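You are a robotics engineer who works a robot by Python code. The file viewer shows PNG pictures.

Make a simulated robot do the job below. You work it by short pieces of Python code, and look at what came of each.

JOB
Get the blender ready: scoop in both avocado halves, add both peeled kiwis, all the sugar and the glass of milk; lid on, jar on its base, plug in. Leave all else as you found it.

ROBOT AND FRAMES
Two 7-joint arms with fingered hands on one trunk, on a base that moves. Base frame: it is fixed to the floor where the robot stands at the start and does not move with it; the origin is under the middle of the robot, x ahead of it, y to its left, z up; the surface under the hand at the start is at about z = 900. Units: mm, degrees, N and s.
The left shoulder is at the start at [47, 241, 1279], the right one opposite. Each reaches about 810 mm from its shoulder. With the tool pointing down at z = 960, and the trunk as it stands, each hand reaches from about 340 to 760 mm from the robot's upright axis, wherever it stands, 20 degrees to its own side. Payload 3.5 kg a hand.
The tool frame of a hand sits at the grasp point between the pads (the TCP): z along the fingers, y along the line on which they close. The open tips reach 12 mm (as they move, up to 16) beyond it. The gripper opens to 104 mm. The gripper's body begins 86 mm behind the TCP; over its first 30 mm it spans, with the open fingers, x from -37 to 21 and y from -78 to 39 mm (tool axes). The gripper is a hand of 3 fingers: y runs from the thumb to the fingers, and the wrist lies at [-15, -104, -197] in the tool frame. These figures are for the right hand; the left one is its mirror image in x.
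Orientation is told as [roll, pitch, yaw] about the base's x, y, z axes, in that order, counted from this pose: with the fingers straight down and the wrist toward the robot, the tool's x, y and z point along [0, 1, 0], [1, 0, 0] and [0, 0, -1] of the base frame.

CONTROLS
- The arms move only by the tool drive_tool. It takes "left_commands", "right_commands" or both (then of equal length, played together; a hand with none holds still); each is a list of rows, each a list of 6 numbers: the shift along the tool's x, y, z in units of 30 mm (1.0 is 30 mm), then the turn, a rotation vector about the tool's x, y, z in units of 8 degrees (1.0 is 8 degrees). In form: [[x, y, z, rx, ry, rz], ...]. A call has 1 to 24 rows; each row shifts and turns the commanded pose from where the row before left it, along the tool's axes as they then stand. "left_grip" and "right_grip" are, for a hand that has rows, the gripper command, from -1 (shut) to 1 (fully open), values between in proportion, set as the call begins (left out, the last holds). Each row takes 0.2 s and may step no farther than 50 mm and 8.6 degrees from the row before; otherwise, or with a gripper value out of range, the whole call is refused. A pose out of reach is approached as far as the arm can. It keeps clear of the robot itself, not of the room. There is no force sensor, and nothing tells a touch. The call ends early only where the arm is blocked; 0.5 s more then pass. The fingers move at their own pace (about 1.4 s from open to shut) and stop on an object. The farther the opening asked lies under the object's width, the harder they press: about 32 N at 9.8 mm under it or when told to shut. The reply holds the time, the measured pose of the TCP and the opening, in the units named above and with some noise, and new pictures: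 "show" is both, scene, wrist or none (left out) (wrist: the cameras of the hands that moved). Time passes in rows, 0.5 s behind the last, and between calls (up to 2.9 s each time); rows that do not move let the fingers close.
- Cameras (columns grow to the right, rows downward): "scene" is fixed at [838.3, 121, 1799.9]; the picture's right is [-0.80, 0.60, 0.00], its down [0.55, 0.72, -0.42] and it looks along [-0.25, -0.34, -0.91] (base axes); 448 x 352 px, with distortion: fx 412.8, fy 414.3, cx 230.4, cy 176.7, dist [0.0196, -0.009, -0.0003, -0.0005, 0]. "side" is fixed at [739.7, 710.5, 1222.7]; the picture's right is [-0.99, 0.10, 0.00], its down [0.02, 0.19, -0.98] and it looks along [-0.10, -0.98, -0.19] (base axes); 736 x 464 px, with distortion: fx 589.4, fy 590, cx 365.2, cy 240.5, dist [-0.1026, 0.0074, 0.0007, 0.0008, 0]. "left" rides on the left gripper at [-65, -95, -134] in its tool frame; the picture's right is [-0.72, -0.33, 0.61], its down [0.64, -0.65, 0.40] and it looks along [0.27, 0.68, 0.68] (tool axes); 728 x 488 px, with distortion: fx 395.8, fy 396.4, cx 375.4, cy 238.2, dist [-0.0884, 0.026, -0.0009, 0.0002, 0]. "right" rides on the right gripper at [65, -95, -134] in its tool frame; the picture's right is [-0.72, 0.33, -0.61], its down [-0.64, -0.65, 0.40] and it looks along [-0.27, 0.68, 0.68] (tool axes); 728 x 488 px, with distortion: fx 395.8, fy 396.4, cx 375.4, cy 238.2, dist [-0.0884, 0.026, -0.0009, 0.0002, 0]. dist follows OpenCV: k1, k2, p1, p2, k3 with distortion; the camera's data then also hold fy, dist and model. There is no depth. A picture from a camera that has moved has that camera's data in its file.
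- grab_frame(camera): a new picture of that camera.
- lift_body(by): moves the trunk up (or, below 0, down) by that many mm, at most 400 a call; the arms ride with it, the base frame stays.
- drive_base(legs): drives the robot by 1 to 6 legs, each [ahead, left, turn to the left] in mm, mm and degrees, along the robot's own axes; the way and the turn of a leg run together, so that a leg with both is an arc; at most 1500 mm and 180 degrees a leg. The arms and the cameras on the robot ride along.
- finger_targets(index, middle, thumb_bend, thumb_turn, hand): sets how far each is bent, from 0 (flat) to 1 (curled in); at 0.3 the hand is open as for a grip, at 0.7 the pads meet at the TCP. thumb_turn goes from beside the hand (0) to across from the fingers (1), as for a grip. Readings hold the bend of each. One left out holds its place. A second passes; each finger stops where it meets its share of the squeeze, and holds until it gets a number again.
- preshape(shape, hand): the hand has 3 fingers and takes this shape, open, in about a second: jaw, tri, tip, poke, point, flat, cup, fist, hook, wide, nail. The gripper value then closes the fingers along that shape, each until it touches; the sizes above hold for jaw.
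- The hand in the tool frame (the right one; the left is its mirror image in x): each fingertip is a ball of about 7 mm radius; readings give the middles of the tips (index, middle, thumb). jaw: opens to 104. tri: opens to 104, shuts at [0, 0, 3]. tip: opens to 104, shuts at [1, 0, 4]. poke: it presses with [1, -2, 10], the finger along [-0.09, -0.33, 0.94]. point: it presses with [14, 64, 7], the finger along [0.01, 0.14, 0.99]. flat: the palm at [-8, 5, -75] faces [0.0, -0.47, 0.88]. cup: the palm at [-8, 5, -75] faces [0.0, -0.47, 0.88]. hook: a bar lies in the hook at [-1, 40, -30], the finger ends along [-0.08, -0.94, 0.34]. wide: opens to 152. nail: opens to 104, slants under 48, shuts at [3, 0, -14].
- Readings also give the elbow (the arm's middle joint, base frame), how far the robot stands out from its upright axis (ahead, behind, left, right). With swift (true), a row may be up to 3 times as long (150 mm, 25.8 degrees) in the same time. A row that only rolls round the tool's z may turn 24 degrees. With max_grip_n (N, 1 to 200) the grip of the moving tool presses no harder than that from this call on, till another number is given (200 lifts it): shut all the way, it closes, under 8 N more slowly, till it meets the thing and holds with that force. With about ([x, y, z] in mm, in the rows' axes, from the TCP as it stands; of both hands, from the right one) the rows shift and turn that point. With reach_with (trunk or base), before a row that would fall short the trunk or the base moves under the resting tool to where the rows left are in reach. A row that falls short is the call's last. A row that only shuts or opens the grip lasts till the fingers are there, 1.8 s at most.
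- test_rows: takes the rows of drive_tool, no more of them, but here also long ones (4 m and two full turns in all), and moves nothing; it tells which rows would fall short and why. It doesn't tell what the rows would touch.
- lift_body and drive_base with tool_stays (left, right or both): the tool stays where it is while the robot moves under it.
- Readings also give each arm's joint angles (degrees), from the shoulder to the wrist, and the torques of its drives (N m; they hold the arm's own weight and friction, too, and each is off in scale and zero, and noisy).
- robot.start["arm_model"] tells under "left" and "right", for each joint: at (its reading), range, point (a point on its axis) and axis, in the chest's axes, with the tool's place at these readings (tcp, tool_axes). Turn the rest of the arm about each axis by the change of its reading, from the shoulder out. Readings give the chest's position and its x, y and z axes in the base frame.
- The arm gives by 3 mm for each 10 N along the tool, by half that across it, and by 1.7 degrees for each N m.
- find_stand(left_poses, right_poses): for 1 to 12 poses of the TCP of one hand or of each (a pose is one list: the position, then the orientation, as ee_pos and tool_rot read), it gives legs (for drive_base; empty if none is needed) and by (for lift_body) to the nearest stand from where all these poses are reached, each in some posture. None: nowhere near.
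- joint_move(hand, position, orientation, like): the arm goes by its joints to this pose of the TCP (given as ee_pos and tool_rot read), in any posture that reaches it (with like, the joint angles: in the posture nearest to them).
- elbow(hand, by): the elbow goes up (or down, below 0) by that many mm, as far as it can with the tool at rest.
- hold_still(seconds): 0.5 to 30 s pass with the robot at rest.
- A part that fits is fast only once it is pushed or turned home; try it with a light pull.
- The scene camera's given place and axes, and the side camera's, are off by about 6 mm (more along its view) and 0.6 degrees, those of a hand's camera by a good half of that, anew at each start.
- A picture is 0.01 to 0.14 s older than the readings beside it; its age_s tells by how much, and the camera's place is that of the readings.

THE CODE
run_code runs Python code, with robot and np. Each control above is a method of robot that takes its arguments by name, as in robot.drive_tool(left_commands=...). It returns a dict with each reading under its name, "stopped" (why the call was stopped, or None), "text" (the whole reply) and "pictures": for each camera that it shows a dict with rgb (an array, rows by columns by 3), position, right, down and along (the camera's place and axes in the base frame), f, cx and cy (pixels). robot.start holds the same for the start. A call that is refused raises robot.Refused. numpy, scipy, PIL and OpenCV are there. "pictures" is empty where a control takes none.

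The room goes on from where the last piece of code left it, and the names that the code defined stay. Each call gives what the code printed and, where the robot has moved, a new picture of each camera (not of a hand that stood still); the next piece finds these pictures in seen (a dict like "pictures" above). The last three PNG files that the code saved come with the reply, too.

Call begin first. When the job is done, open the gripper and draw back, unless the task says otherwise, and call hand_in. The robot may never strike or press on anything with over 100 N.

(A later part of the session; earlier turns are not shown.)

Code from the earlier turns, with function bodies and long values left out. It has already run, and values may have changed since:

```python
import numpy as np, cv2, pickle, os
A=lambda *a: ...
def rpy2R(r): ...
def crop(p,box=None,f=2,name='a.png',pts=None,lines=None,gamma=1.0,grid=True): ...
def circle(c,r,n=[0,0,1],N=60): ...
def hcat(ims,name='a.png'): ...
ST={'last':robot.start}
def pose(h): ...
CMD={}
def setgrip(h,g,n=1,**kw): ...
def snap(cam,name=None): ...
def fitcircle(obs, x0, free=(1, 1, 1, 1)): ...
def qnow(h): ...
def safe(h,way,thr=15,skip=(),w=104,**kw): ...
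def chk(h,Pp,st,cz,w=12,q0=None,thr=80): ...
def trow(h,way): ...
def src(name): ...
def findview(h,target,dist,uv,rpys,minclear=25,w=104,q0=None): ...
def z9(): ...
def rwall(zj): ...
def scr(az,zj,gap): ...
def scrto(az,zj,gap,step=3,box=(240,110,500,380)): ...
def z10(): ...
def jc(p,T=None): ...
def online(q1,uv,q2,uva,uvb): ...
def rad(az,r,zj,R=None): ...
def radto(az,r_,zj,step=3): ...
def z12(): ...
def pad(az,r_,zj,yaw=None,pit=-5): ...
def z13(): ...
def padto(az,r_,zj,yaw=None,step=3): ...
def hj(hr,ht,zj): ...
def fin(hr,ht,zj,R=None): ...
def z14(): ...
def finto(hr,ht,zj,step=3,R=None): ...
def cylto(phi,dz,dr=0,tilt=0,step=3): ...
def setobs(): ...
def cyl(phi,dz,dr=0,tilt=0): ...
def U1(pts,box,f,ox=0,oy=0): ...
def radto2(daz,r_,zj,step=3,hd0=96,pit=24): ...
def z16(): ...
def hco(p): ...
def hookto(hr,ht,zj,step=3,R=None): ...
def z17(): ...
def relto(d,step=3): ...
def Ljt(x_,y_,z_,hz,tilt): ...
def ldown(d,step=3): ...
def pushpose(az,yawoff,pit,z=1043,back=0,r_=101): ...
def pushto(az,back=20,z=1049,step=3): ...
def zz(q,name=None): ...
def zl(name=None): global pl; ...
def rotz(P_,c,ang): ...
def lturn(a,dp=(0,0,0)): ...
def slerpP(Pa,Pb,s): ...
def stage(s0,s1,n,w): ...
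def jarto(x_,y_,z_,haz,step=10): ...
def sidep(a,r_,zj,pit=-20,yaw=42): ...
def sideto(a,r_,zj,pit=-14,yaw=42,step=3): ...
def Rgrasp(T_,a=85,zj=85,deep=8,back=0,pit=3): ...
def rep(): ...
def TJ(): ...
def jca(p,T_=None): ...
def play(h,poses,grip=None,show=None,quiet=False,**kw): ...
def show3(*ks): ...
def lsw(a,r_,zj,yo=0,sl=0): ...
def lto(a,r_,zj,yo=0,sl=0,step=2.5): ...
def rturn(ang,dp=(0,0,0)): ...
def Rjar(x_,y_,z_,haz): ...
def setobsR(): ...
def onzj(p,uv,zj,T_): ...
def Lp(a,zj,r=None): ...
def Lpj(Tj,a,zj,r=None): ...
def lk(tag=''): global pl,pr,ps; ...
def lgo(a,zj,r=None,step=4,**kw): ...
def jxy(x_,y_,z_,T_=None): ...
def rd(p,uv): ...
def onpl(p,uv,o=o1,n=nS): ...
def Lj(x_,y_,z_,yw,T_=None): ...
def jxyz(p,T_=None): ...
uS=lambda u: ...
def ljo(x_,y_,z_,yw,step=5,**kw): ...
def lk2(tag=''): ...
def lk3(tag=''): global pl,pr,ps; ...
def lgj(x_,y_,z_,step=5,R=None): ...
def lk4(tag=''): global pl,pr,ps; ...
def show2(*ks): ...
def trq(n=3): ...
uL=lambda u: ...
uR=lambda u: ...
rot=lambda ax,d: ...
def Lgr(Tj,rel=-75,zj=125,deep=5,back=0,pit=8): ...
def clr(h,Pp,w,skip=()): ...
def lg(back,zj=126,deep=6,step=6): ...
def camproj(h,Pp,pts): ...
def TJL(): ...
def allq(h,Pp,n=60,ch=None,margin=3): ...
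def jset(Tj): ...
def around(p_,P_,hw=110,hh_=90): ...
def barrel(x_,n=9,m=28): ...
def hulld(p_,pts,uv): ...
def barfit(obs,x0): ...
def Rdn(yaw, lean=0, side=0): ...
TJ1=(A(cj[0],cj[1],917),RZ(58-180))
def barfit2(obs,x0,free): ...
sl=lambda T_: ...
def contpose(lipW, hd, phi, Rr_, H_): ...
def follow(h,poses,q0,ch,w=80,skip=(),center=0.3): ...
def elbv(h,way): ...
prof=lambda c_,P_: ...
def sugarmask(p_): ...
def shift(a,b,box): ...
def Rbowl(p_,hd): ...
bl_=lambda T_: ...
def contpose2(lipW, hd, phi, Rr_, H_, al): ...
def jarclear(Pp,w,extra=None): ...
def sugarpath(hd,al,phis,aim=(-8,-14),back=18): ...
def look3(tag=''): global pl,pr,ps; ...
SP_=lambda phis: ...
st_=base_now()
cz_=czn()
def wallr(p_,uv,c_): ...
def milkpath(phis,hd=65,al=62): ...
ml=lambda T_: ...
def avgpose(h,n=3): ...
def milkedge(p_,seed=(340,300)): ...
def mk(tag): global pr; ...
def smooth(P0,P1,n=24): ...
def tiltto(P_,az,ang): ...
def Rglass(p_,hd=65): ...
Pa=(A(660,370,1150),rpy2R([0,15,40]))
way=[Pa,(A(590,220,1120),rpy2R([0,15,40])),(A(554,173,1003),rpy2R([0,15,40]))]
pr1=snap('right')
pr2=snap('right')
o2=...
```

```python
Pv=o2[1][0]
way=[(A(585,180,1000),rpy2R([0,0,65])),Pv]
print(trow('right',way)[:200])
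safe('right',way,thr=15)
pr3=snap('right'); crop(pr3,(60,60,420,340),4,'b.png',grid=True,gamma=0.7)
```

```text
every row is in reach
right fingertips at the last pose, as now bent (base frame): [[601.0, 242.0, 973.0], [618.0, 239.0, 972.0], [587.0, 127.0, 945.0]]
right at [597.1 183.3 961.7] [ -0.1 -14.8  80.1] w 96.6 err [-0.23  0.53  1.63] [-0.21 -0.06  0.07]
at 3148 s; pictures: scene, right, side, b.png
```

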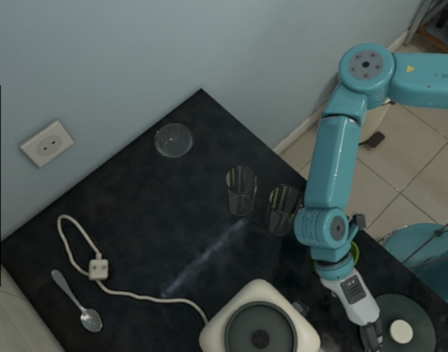

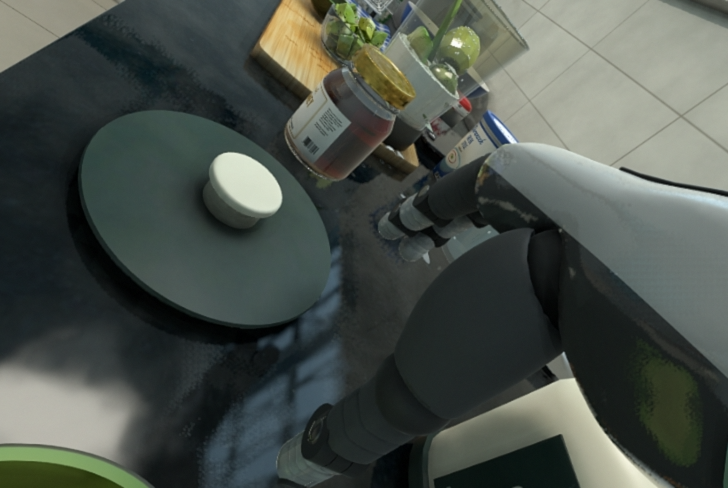

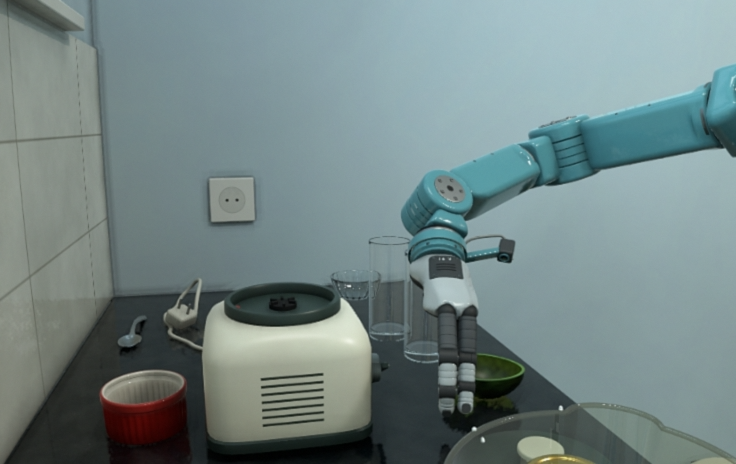

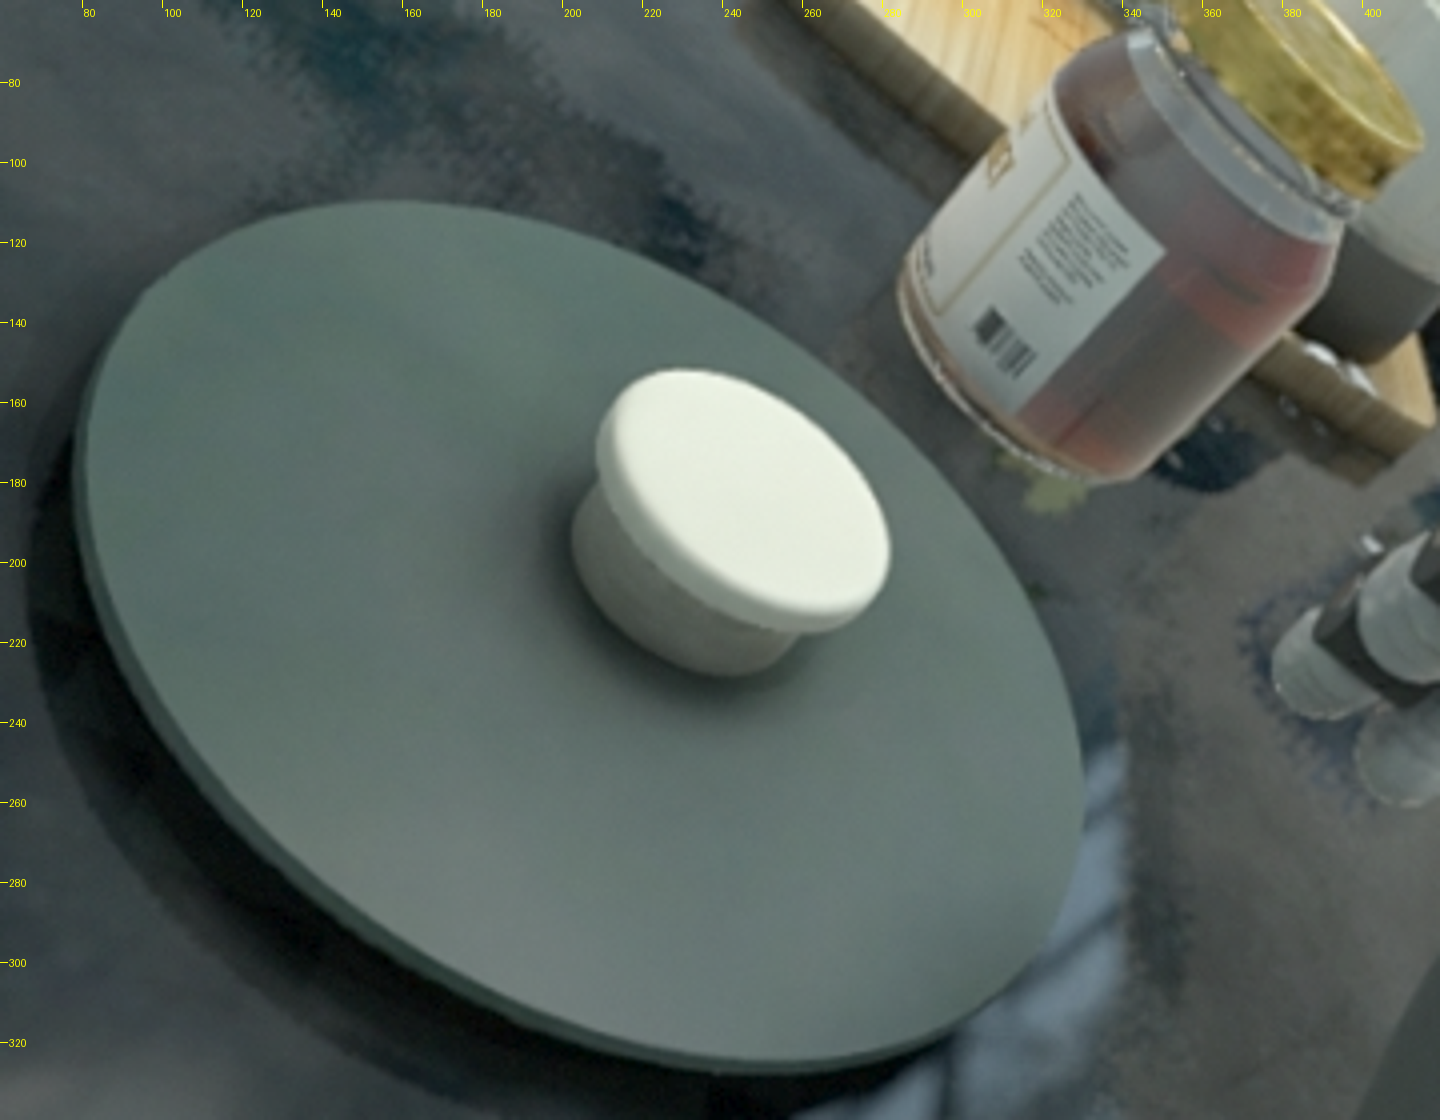

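```python
b3=(60,60,420,340); b2=(60,30,420,380)
d3=U1([(400,200),(250,218),(145,292),(88,450),(110,610),(200,780),(400,955),(600,1040),(760,1060),(960,1020),(1085,820),(1040,615),(900,425),(700,280)],b3,4)
d2=U1([(520,242),(330,295),(180,430),(132,600),(185,810),(330,965),(590,1039),(800,985),(950,820),(983,670),(920,460),(750,305)],b2,3.5)
k2=U1([(620,459),(530,497),(503,580),(540,665),(640,708),(730,672),(763,595),(720,497)],b2,3.5)
k3=U1([(690,368),(620,400),(605,450),(640,520),(720,585),(810,615),(875,590),(890,545),(850,455),(770,392)],b3,4)
s3=U1([(573,540),(600,615),(660,660),(725,675),(785,652)],b3,4)
cd=fitcircle([(pr2,d2),(pr3,d3)],(533,255.7,912,68))
ck=fitcircle([(pr2,k2),(pr3,k3)],(533,255.7,933,20))
cs=fitcircle([(pr3,s3)],(cd[0],cd[1],cd[2],17),free=(0,0,1,1))
db_=U1([(74,450),(100,620),(200,795),(400,970),(600,1055),(760,1074)],b3,4)
cb=fitcircle([(pr3,db_)],cd,free=(0,0,1,0))
rf=U1([(28,600),(60,760),(150,890),(300,1015),(440,1100)],b3,4)
cr=fitcircle([(pr3,rf)],cd-A(0,0,20,0),free=(0,0,1,0))
kb=U1([(597,470),(640,548),(720,607),(810,633)],b3,4); fitcircle([(pr3,kb)],ck,free=(0,0,1,0))
```

```text
circle [532.32 255.61 912.    73.41] rms px 1.3070180544376946
circle [532.13 255.72 934.23  21.25] rms px 0.997246994120828
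circle [532.32 255.61 913.97  16.68] rms px 0.5869892396116675
circle [532.32 255.61 908.48  73.41] rms px 0.7215319987966331
circle [532.32 255.61 889.39  73.41] rms px 1.1563146502783792
circle [532.13 255.72 930.58  21.25] rms px 0.46884059096135494
at 3148 s; pictures: none, as the robot has not moved
```

```python
LID0=A(532.3,255.7,900)
Rk=Rdn(60)
def Pk(z,c=LID0): return (A(c[0],c[1],z)-Rk@A(-2,0,0),Rk)
way=[(A(570,210,990),rpy2R([0,-5,70])),Pk(975)]
print(trow('right',way+[Pk(925)])[:200])
safe('right',way,thr=15,grip=70/52-1)
r=play('right',smooth(CMD['right'],Pk(940),8))
pr=snap('right'); crop(pr,(230,150,520,440),4,'a.png',grid=False,gamma=0.8)
print(ST['last']['right_fingertips'],ST['last']['right_joint torques'])
```

```text
every row is in reach
right fingertips at the last pose, as now bent (base frame): [[554.0, 311.0, 922.0], [569.0, 303.0, 921.0], [500.0, 205.0, 925.0]]
right at [531.1 258.  975.3] [ 0.1  0.4 60.3] w 71.9 err [0.53 1.3  0.3 ] [-0.3   0.29  0.3 ]
right at [528.4 257.3 940.8] [ 0.2  0.4 60.5] w 71.9 err [-2.17  0.6   0.8 ] [-0.25  0.37  0.5 ]
[[6.1, 42.3, 4.2], [-10.8, 43.0, 3.9], [-0.4, -42.8, 2.9]] [7.49, 5.0, 4.51, 2.38, -0.13, 0.64, 0.12]
at 3155 s; pictures: scene, right, side, a.png
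```

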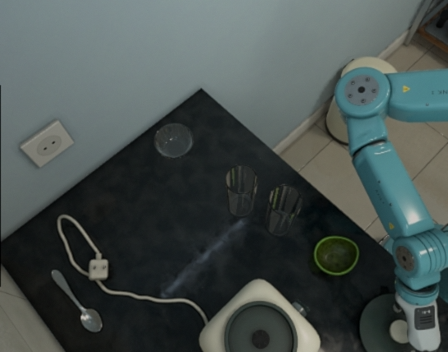

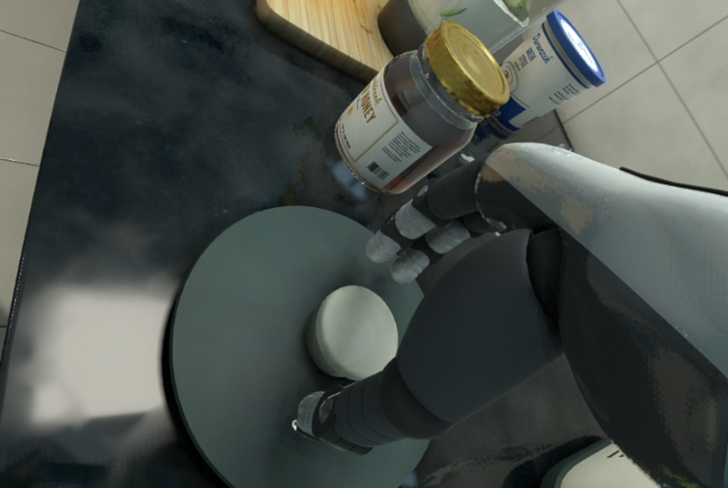

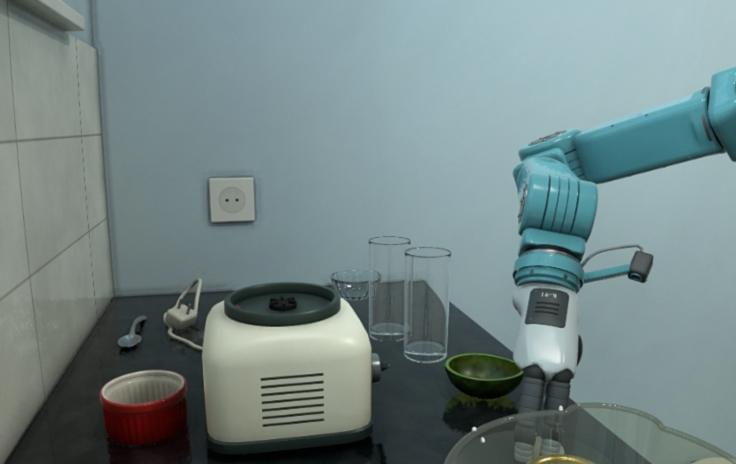

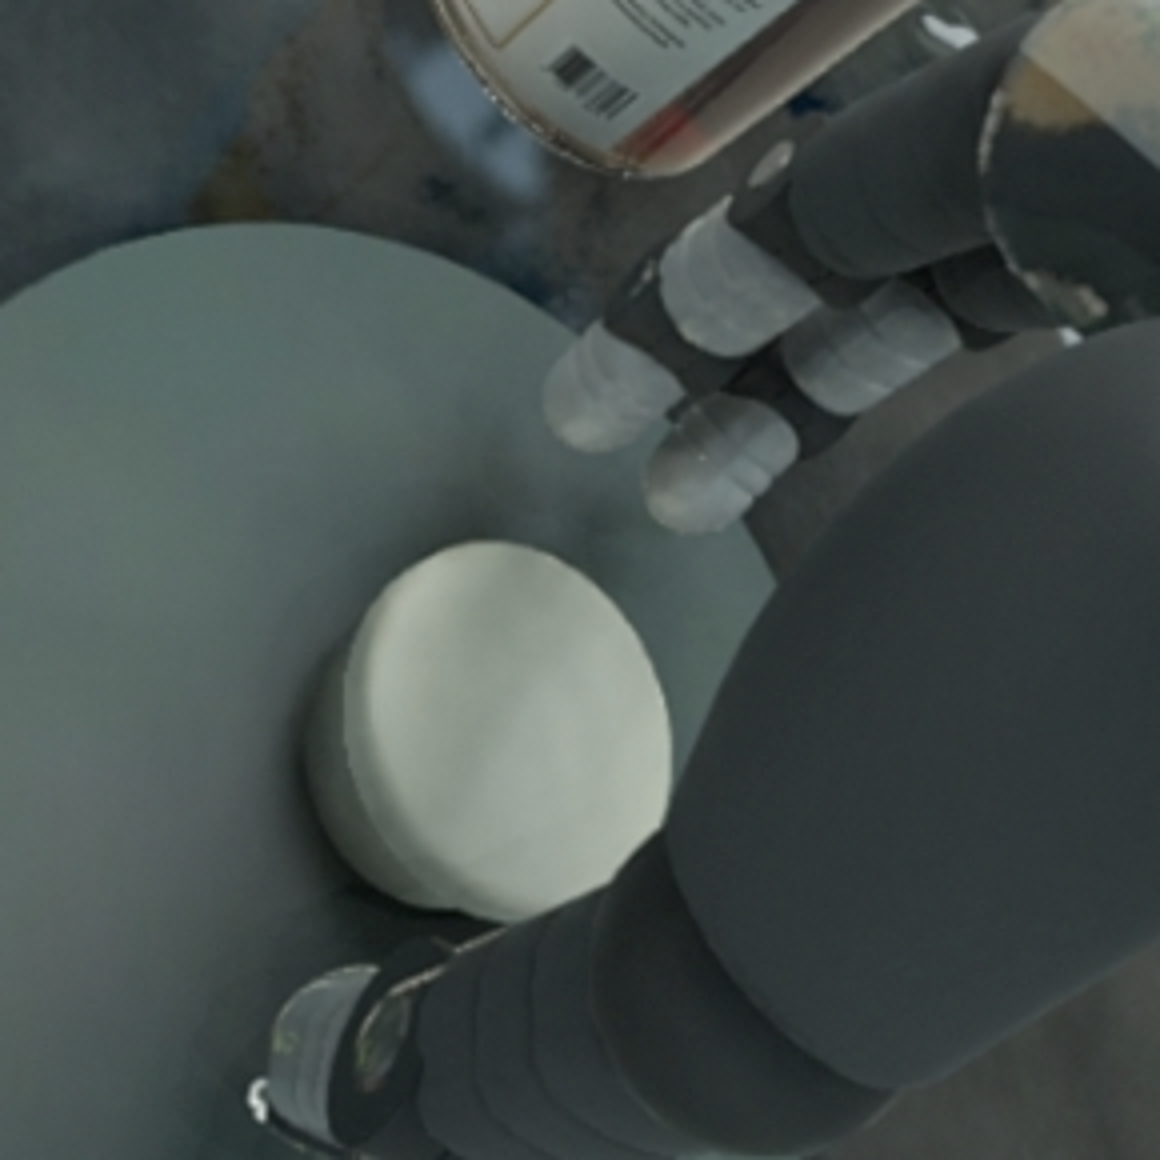

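```python
for z in (932,927,925):
    r=play('right',[Pk(z)]*2,quiet=True); print(z,r['right_joint torques'],pose('right')[0])
r=setgrip('right',-1,4,max_grip_n=10); print(r['right_fingertips'],r['right_joint torques'])
r=setgrip('right',-1,3,max_grip_n=20); print(r['right_fingertips'],r['right_joint torques'])
pr=snap('right'); 
ls=[circle(A(532.3,255.7,912),73.4),circle(A(532.3,255.7,934.2),21.2)]
crop(pr,(140,150,520,488),3.5,'a.png',grid=False,gamma=0.8,lines=ls)
```

```text
932 [7.24, 4.76, 4.59, 1.91, -0.12, 0.63, 0.08] [530.2 257.7 931.9]
927 [7.44, 5.8, 4.4, 2.48, -0.04, 0.7, 0.01] [530.7 257.  928.9]
925 [6.96, 5.46, 4.35, 2.37, -0.08, 0.53, -0.01] [529.4 257.6 926.3]
right at [529.4 258.  926.6] [ 0.1  0.3 60.4] w 26.6 err [-1.17  1.3   1.6 ] [-0.21  0.24  0.4 ]
[[6.2, 17.8, 4.0], [-11.1, 19.9, 3.8], [-0.2, -23.3, 2.6]] [7.06, 6.36, 3.72, 1.56, -0.05, 0.26, 0.0]
right at [529.5 257.7 926.3] [ 0.2  0.1 60.4] w 25.0 err [-1.07  1.    1.3 ] [0.01 0.22 0.4 ]
[[6.1, 16.9, 4.1], [-10.8, 19.4, 3.9], [-0.2, -23.3, 2.6]] [6.47, 5.92, 3.99, 1.93, 0.01, 0.36, 0.05]
at 3164 s; pictures: scene, right, side, a.png
```

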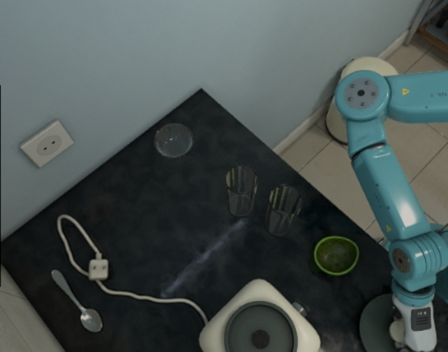

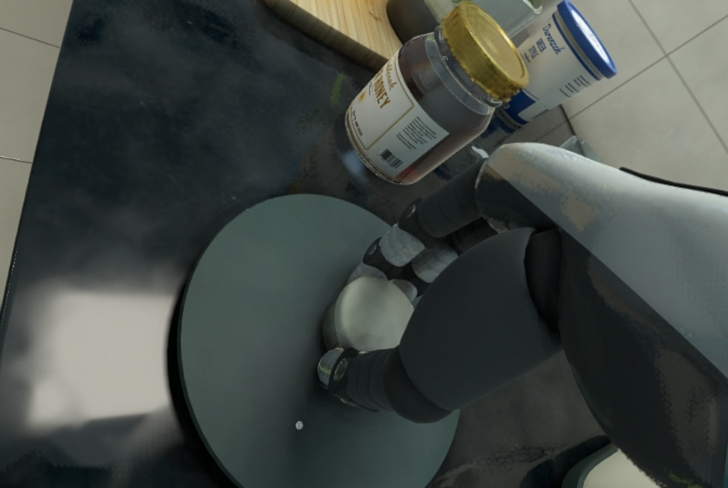

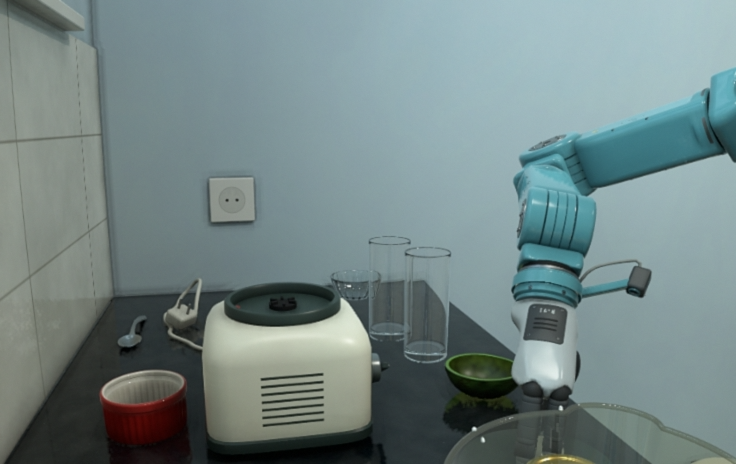

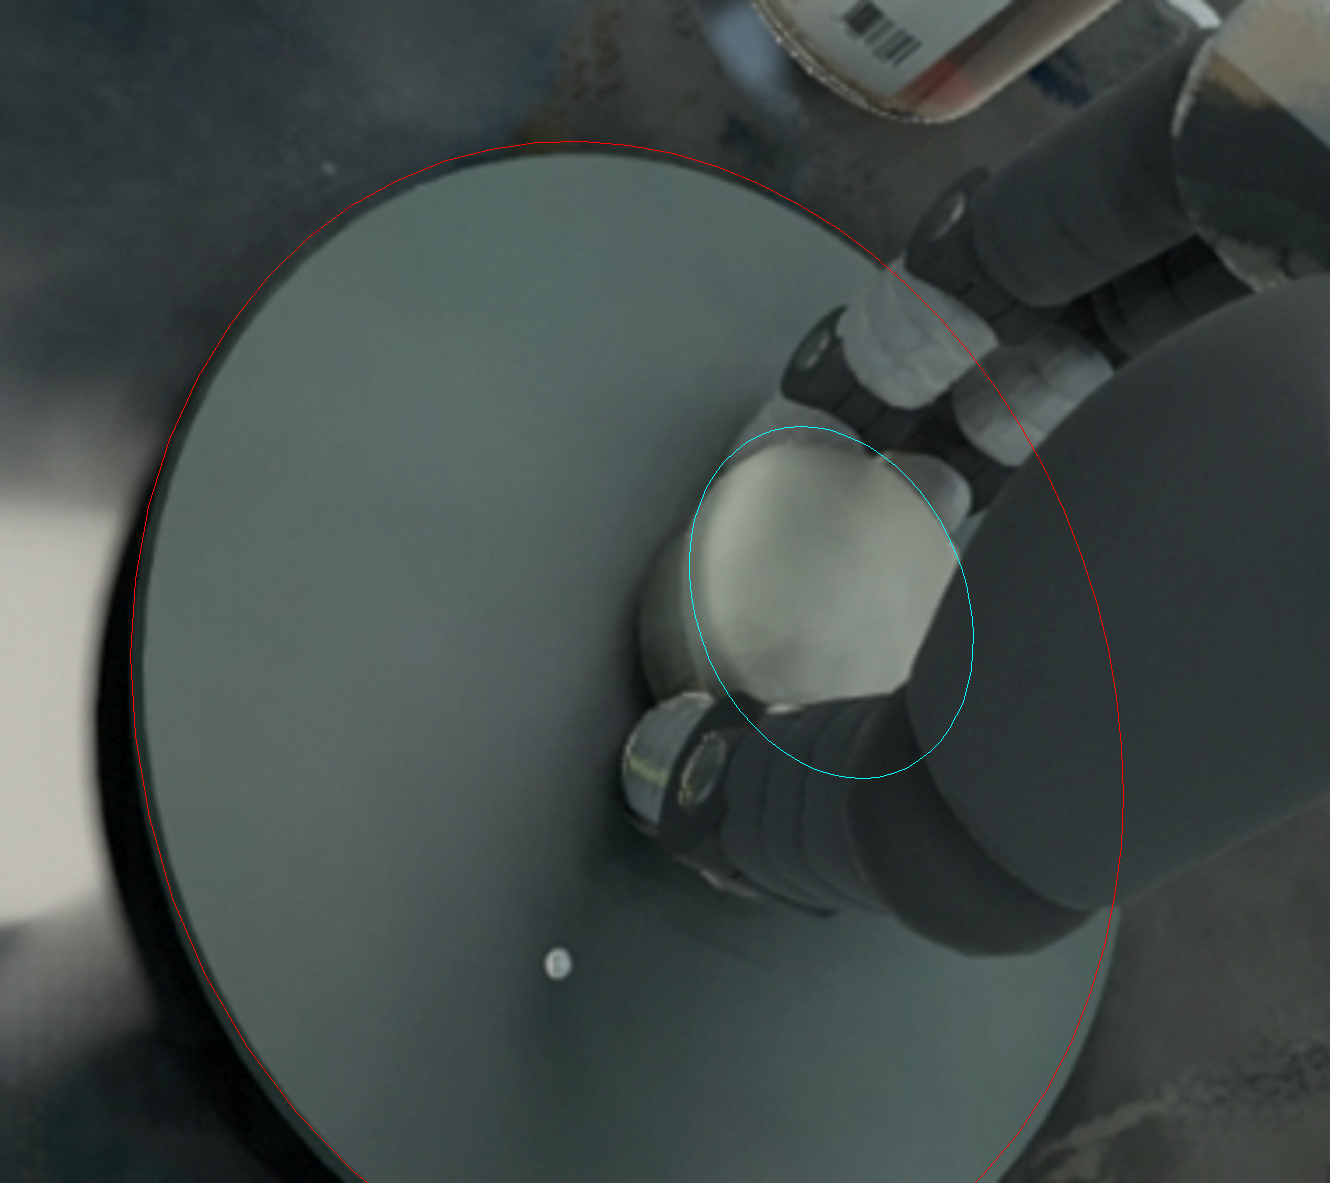

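```python
prL0=pr; PL0=CMD['right']
r=play('right',smooth(CMD['right'],Pk(945),8)); print(r['right_fingertips'],r['right_joint torques'])
prL1=snap('right')
r=play('right',smooth(CMD['right'],Pk(1060),12)); print(r['right_fingertips'],r['right_joint torques'])
Pn=Pk(1230,A(620,420,0))
print(trow('right',[Pk(1160,A(560,300,0)),Pn])[:200])
r=play('right',smooth(CMD['right'],Pk(1160,A(560,300,0)),10))
prL2=snap('right')
hcat([crop(p_,(140,150,520,488),1.7,None,grid=False,gamma=0.8) for p_ in (prL0,prL1,prL2)],'a.png')
ps=snap('side'); crop(ps,(430,150,680,350),5,'b.png',gamma=0.7)
```

```text
right at [531.9 257.  945.1] [ 0.2  0.5 60.3] w 24.4 err [1.33 0.3  0.1 ] [-0.33  0.42  0.3 ]
[[6.7, 16.6, 3.9], [-10.8, 19.4, 3.9], [-0.2, -23.3, 2.6]] [8.28, 5.37, 4.96, 1.95, 0.07, 0.57, -0.02]
right at [ 530.7  256.2 1059.9] [ 0.2  0.5 60.3] w 24.4 err [ 0.13 -0.5  -0.1 ] [-0.33  0.42  0.3 ]
[[6.7, 16.6, 3.9], [-10.8, 19.4, 3.9], [-0.2, -23.3, 2.6]] [8.63, 3.52, 4.79, 0.59, 0.01, 0.56, 0.02]
every row is in reach
right fingertips at the last pose, as now bent (base frame): [[620.0, 442.0, 1225.0], [637.0, 434.0, 1225.0], [606.0, 403.0, 1227.0]]
right at [ 557.6  301.5 1159.5] [ 0.2  0.5 60.3] w 25.3 err [-0.67  0.5  -0.5 ] [-0.33  0.42  0.3 ]
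at 3175 s; pictures: scene, right, side, a.png, b.png
```

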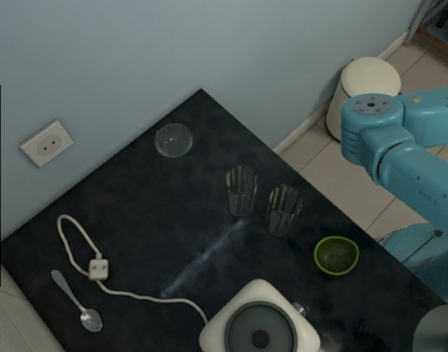

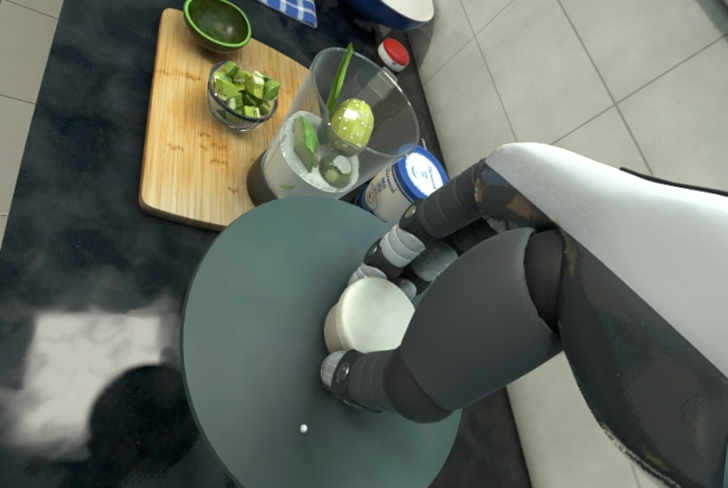

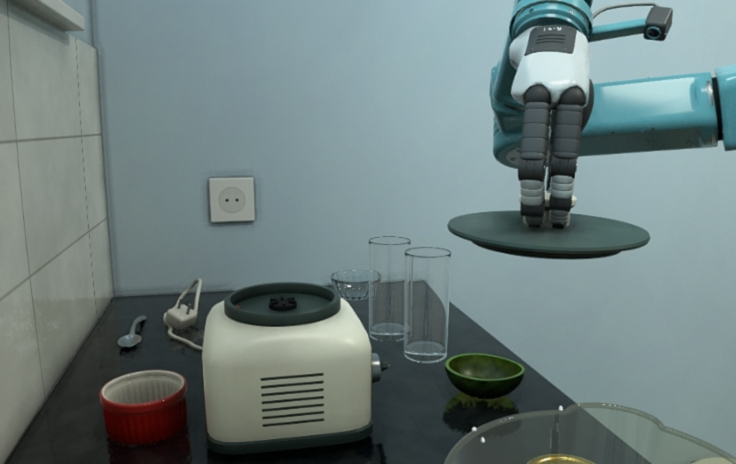

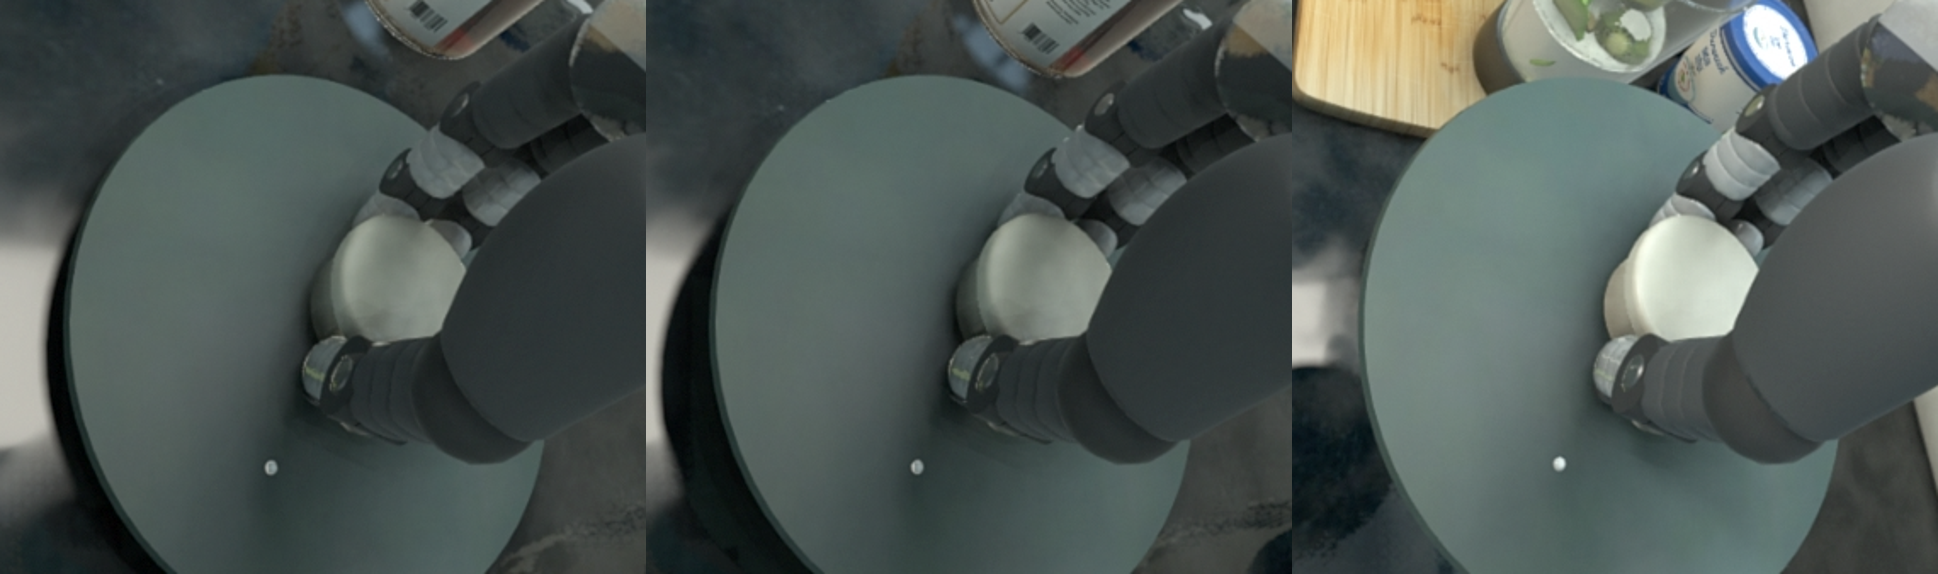

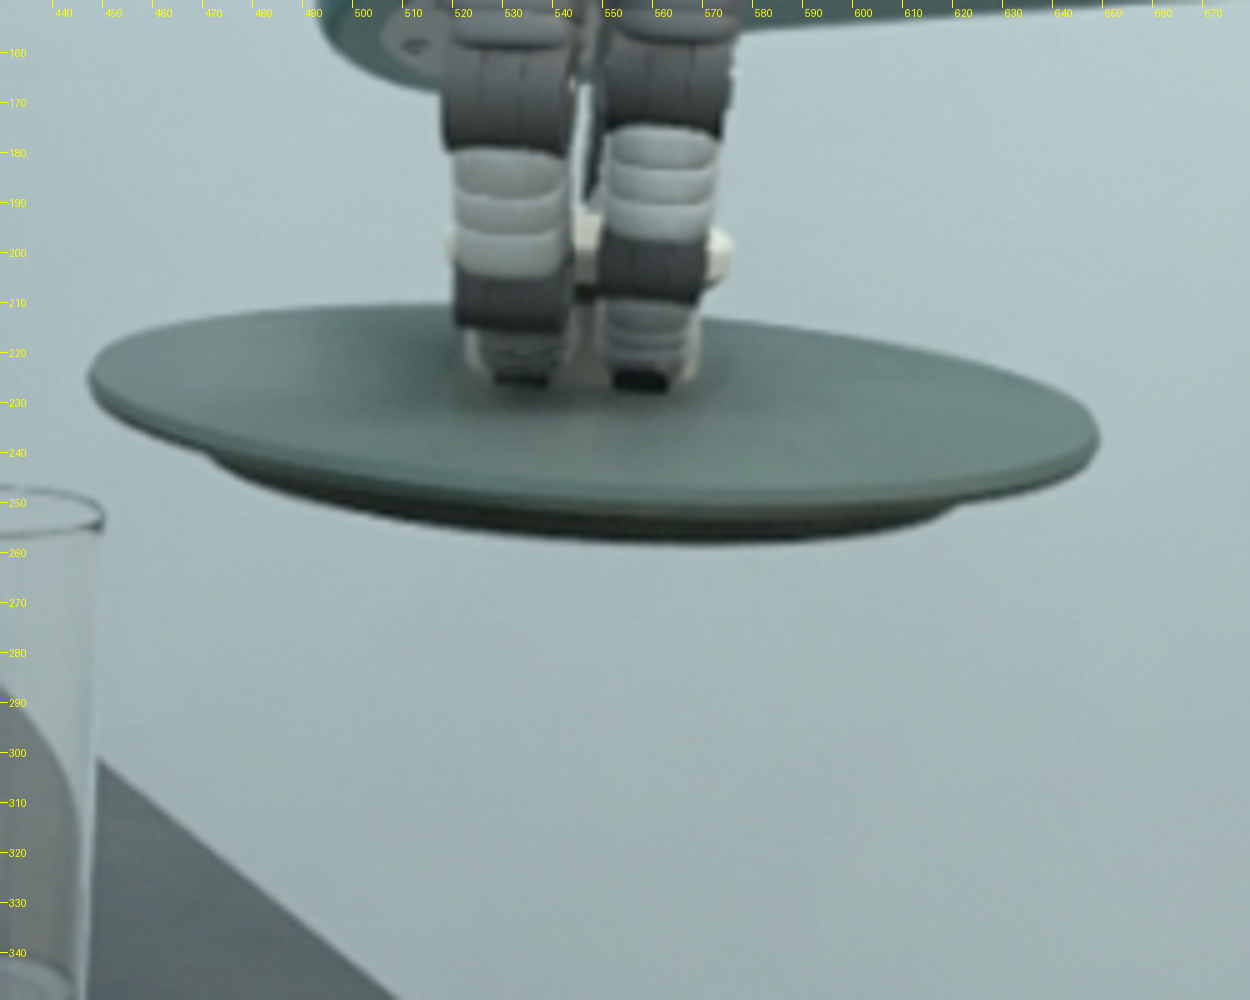

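```python
Pu=(A(640,440,1215),Rdn(60,35))
print(trow('right',[Pu])[:200])
r=play('right',smooth(CMD['right'],Pu,16))
ps=snap('side'); pl=snap('left'); pr=snap('right')
crop(ps,(380,40,736,320),4,'b.png',gamma=0.55)
print(r['right_fingertips'])
```

```text
every row is in reach
right fingertips at the last pose, as now bent (base frame): [[643.0, 459.0, 1221.0], [658.0, 452.0, 1222.0], [631.0, 427.0, 1199.0]]
right at [ 640.2  441.7 1214.7] [ -0.3 -34.4  60.6] w 24.3 err [ 0.2  1.7 -0.3] [-0.64  0.08  0.43]
[[6.3, 17.1, 4.0], [-10.8, 19.4, 3.9], [0.1, -22.7, 2.6]]
at 3182 s; pictures: scene, right, side, b.png
```

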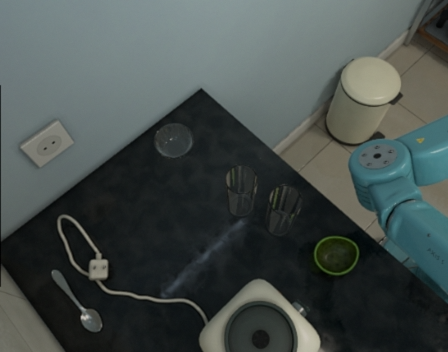

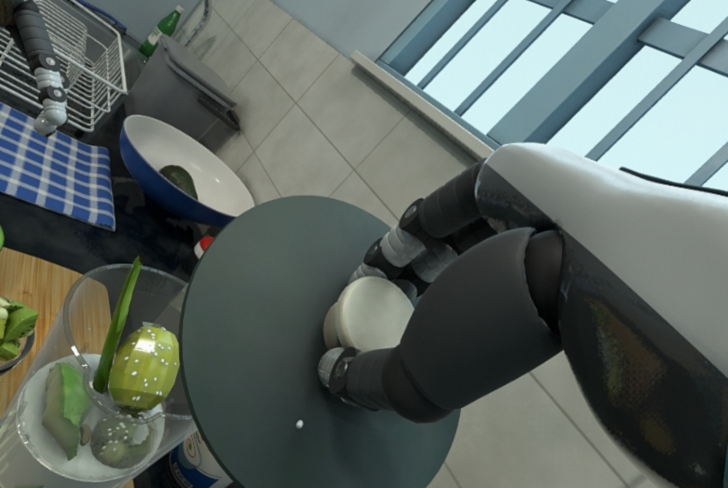

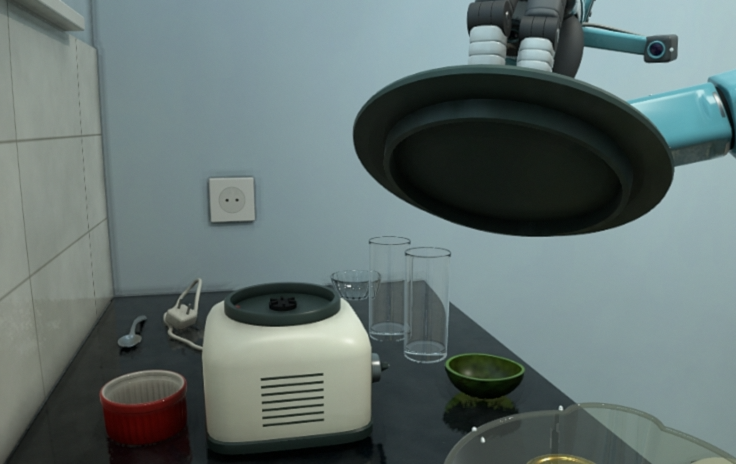

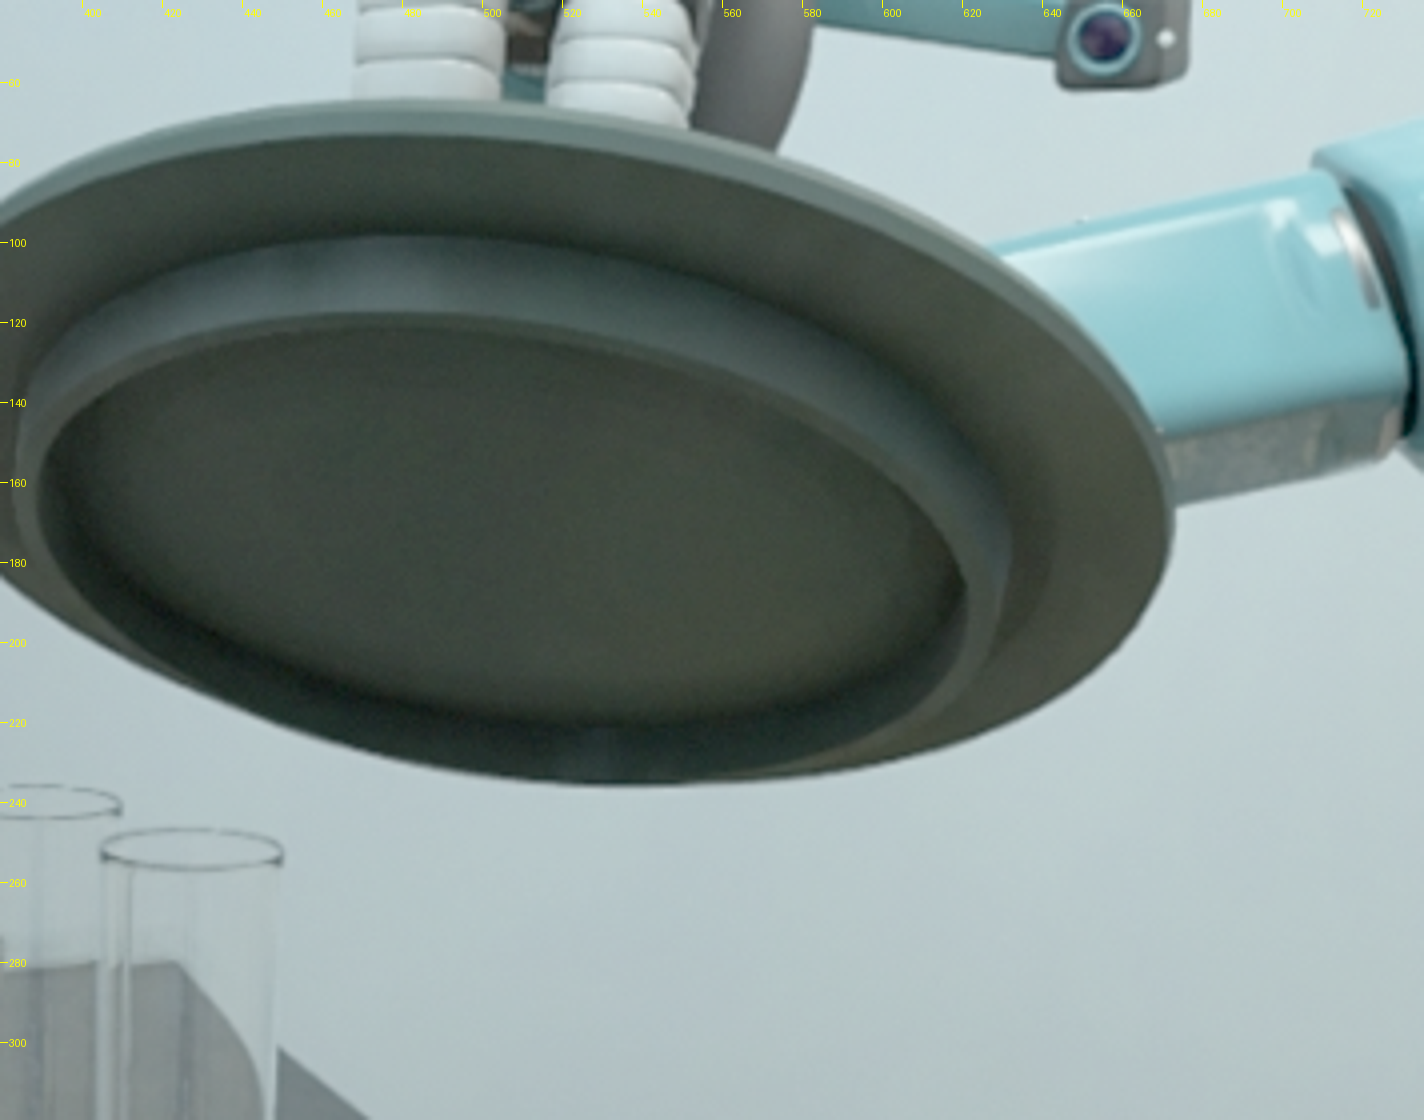

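```python
print(src('avgpose')); print(src('camproj')); print(src('dT'))
Pv1=Pk(1140,A(625,420,0)); Pv2=(A(700,490,1140),Rdn(60))
r=play('right',smooth(CMD['right'],Pv1,16))
def snapavg(h='right',n=6):
    ps_=[snap(h) for i in range(n)]
    o=dict(ps_[0]); 
    o['rgb']=np.mean([p_['rgb'].astype(float) for p_ in ps_],0).astype(np.uint8)
    o['position']=np.mean([p_['position'] for p_ in ps_],0)
    M_=np.mean([[p_['right'],p_['down'],p_['along']] for p_ in ps_],0); u_,s_,v_=np.linalg.svd(M_); M_=u_@v_
    o['right'],o['down'],o['along']=M_
    print(np.std([p_['position'] for p_ in ps_],0))
    return o
pv1=snapavg(); av1=avgpose('right')
r=play('right',smooth(CMD['right'],Pv2,12))
pv2=snapavg(); av2=avgpose('right')
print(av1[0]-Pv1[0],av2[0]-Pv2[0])
rim=[circle(TJ1[0]+A(0,0,174),60.7)]
crop(pv1,(130,20,450,300),4,'a.png',lines=rim,gamma=0.8)
crop(pv2,(30,90,350,400),4,'b.png',lines=rim,gamma=0.8)
```

```text
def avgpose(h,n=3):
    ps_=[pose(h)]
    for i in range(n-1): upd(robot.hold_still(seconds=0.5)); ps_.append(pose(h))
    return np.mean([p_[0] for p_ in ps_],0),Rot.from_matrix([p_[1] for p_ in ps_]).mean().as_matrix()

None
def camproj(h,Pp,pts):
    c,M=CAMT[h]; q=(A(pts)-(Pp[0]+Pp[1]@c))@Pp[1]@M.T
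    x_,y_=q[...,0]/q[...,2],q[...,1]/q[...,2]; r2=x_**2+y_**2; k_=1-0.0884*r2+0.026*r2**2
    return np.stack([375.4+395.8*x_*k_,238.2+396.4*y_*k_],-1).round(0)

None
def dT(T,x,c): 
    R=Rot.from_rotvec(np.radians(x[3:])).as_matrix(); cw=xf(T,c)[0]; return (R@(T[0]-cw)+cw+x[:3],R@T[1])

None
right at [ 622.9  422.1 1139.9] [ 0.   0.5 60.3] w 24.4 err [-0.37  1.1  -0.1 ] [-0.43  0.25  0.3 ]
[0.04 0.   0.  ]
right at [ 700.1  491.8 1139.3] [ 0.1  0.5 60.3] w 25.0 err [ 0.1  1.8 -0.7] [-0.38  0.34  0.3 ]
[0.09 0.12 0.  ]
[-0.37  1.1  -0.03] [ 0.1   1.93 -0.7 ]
at 3196 s; pictures: scene, right, side, a.png, b.png
```

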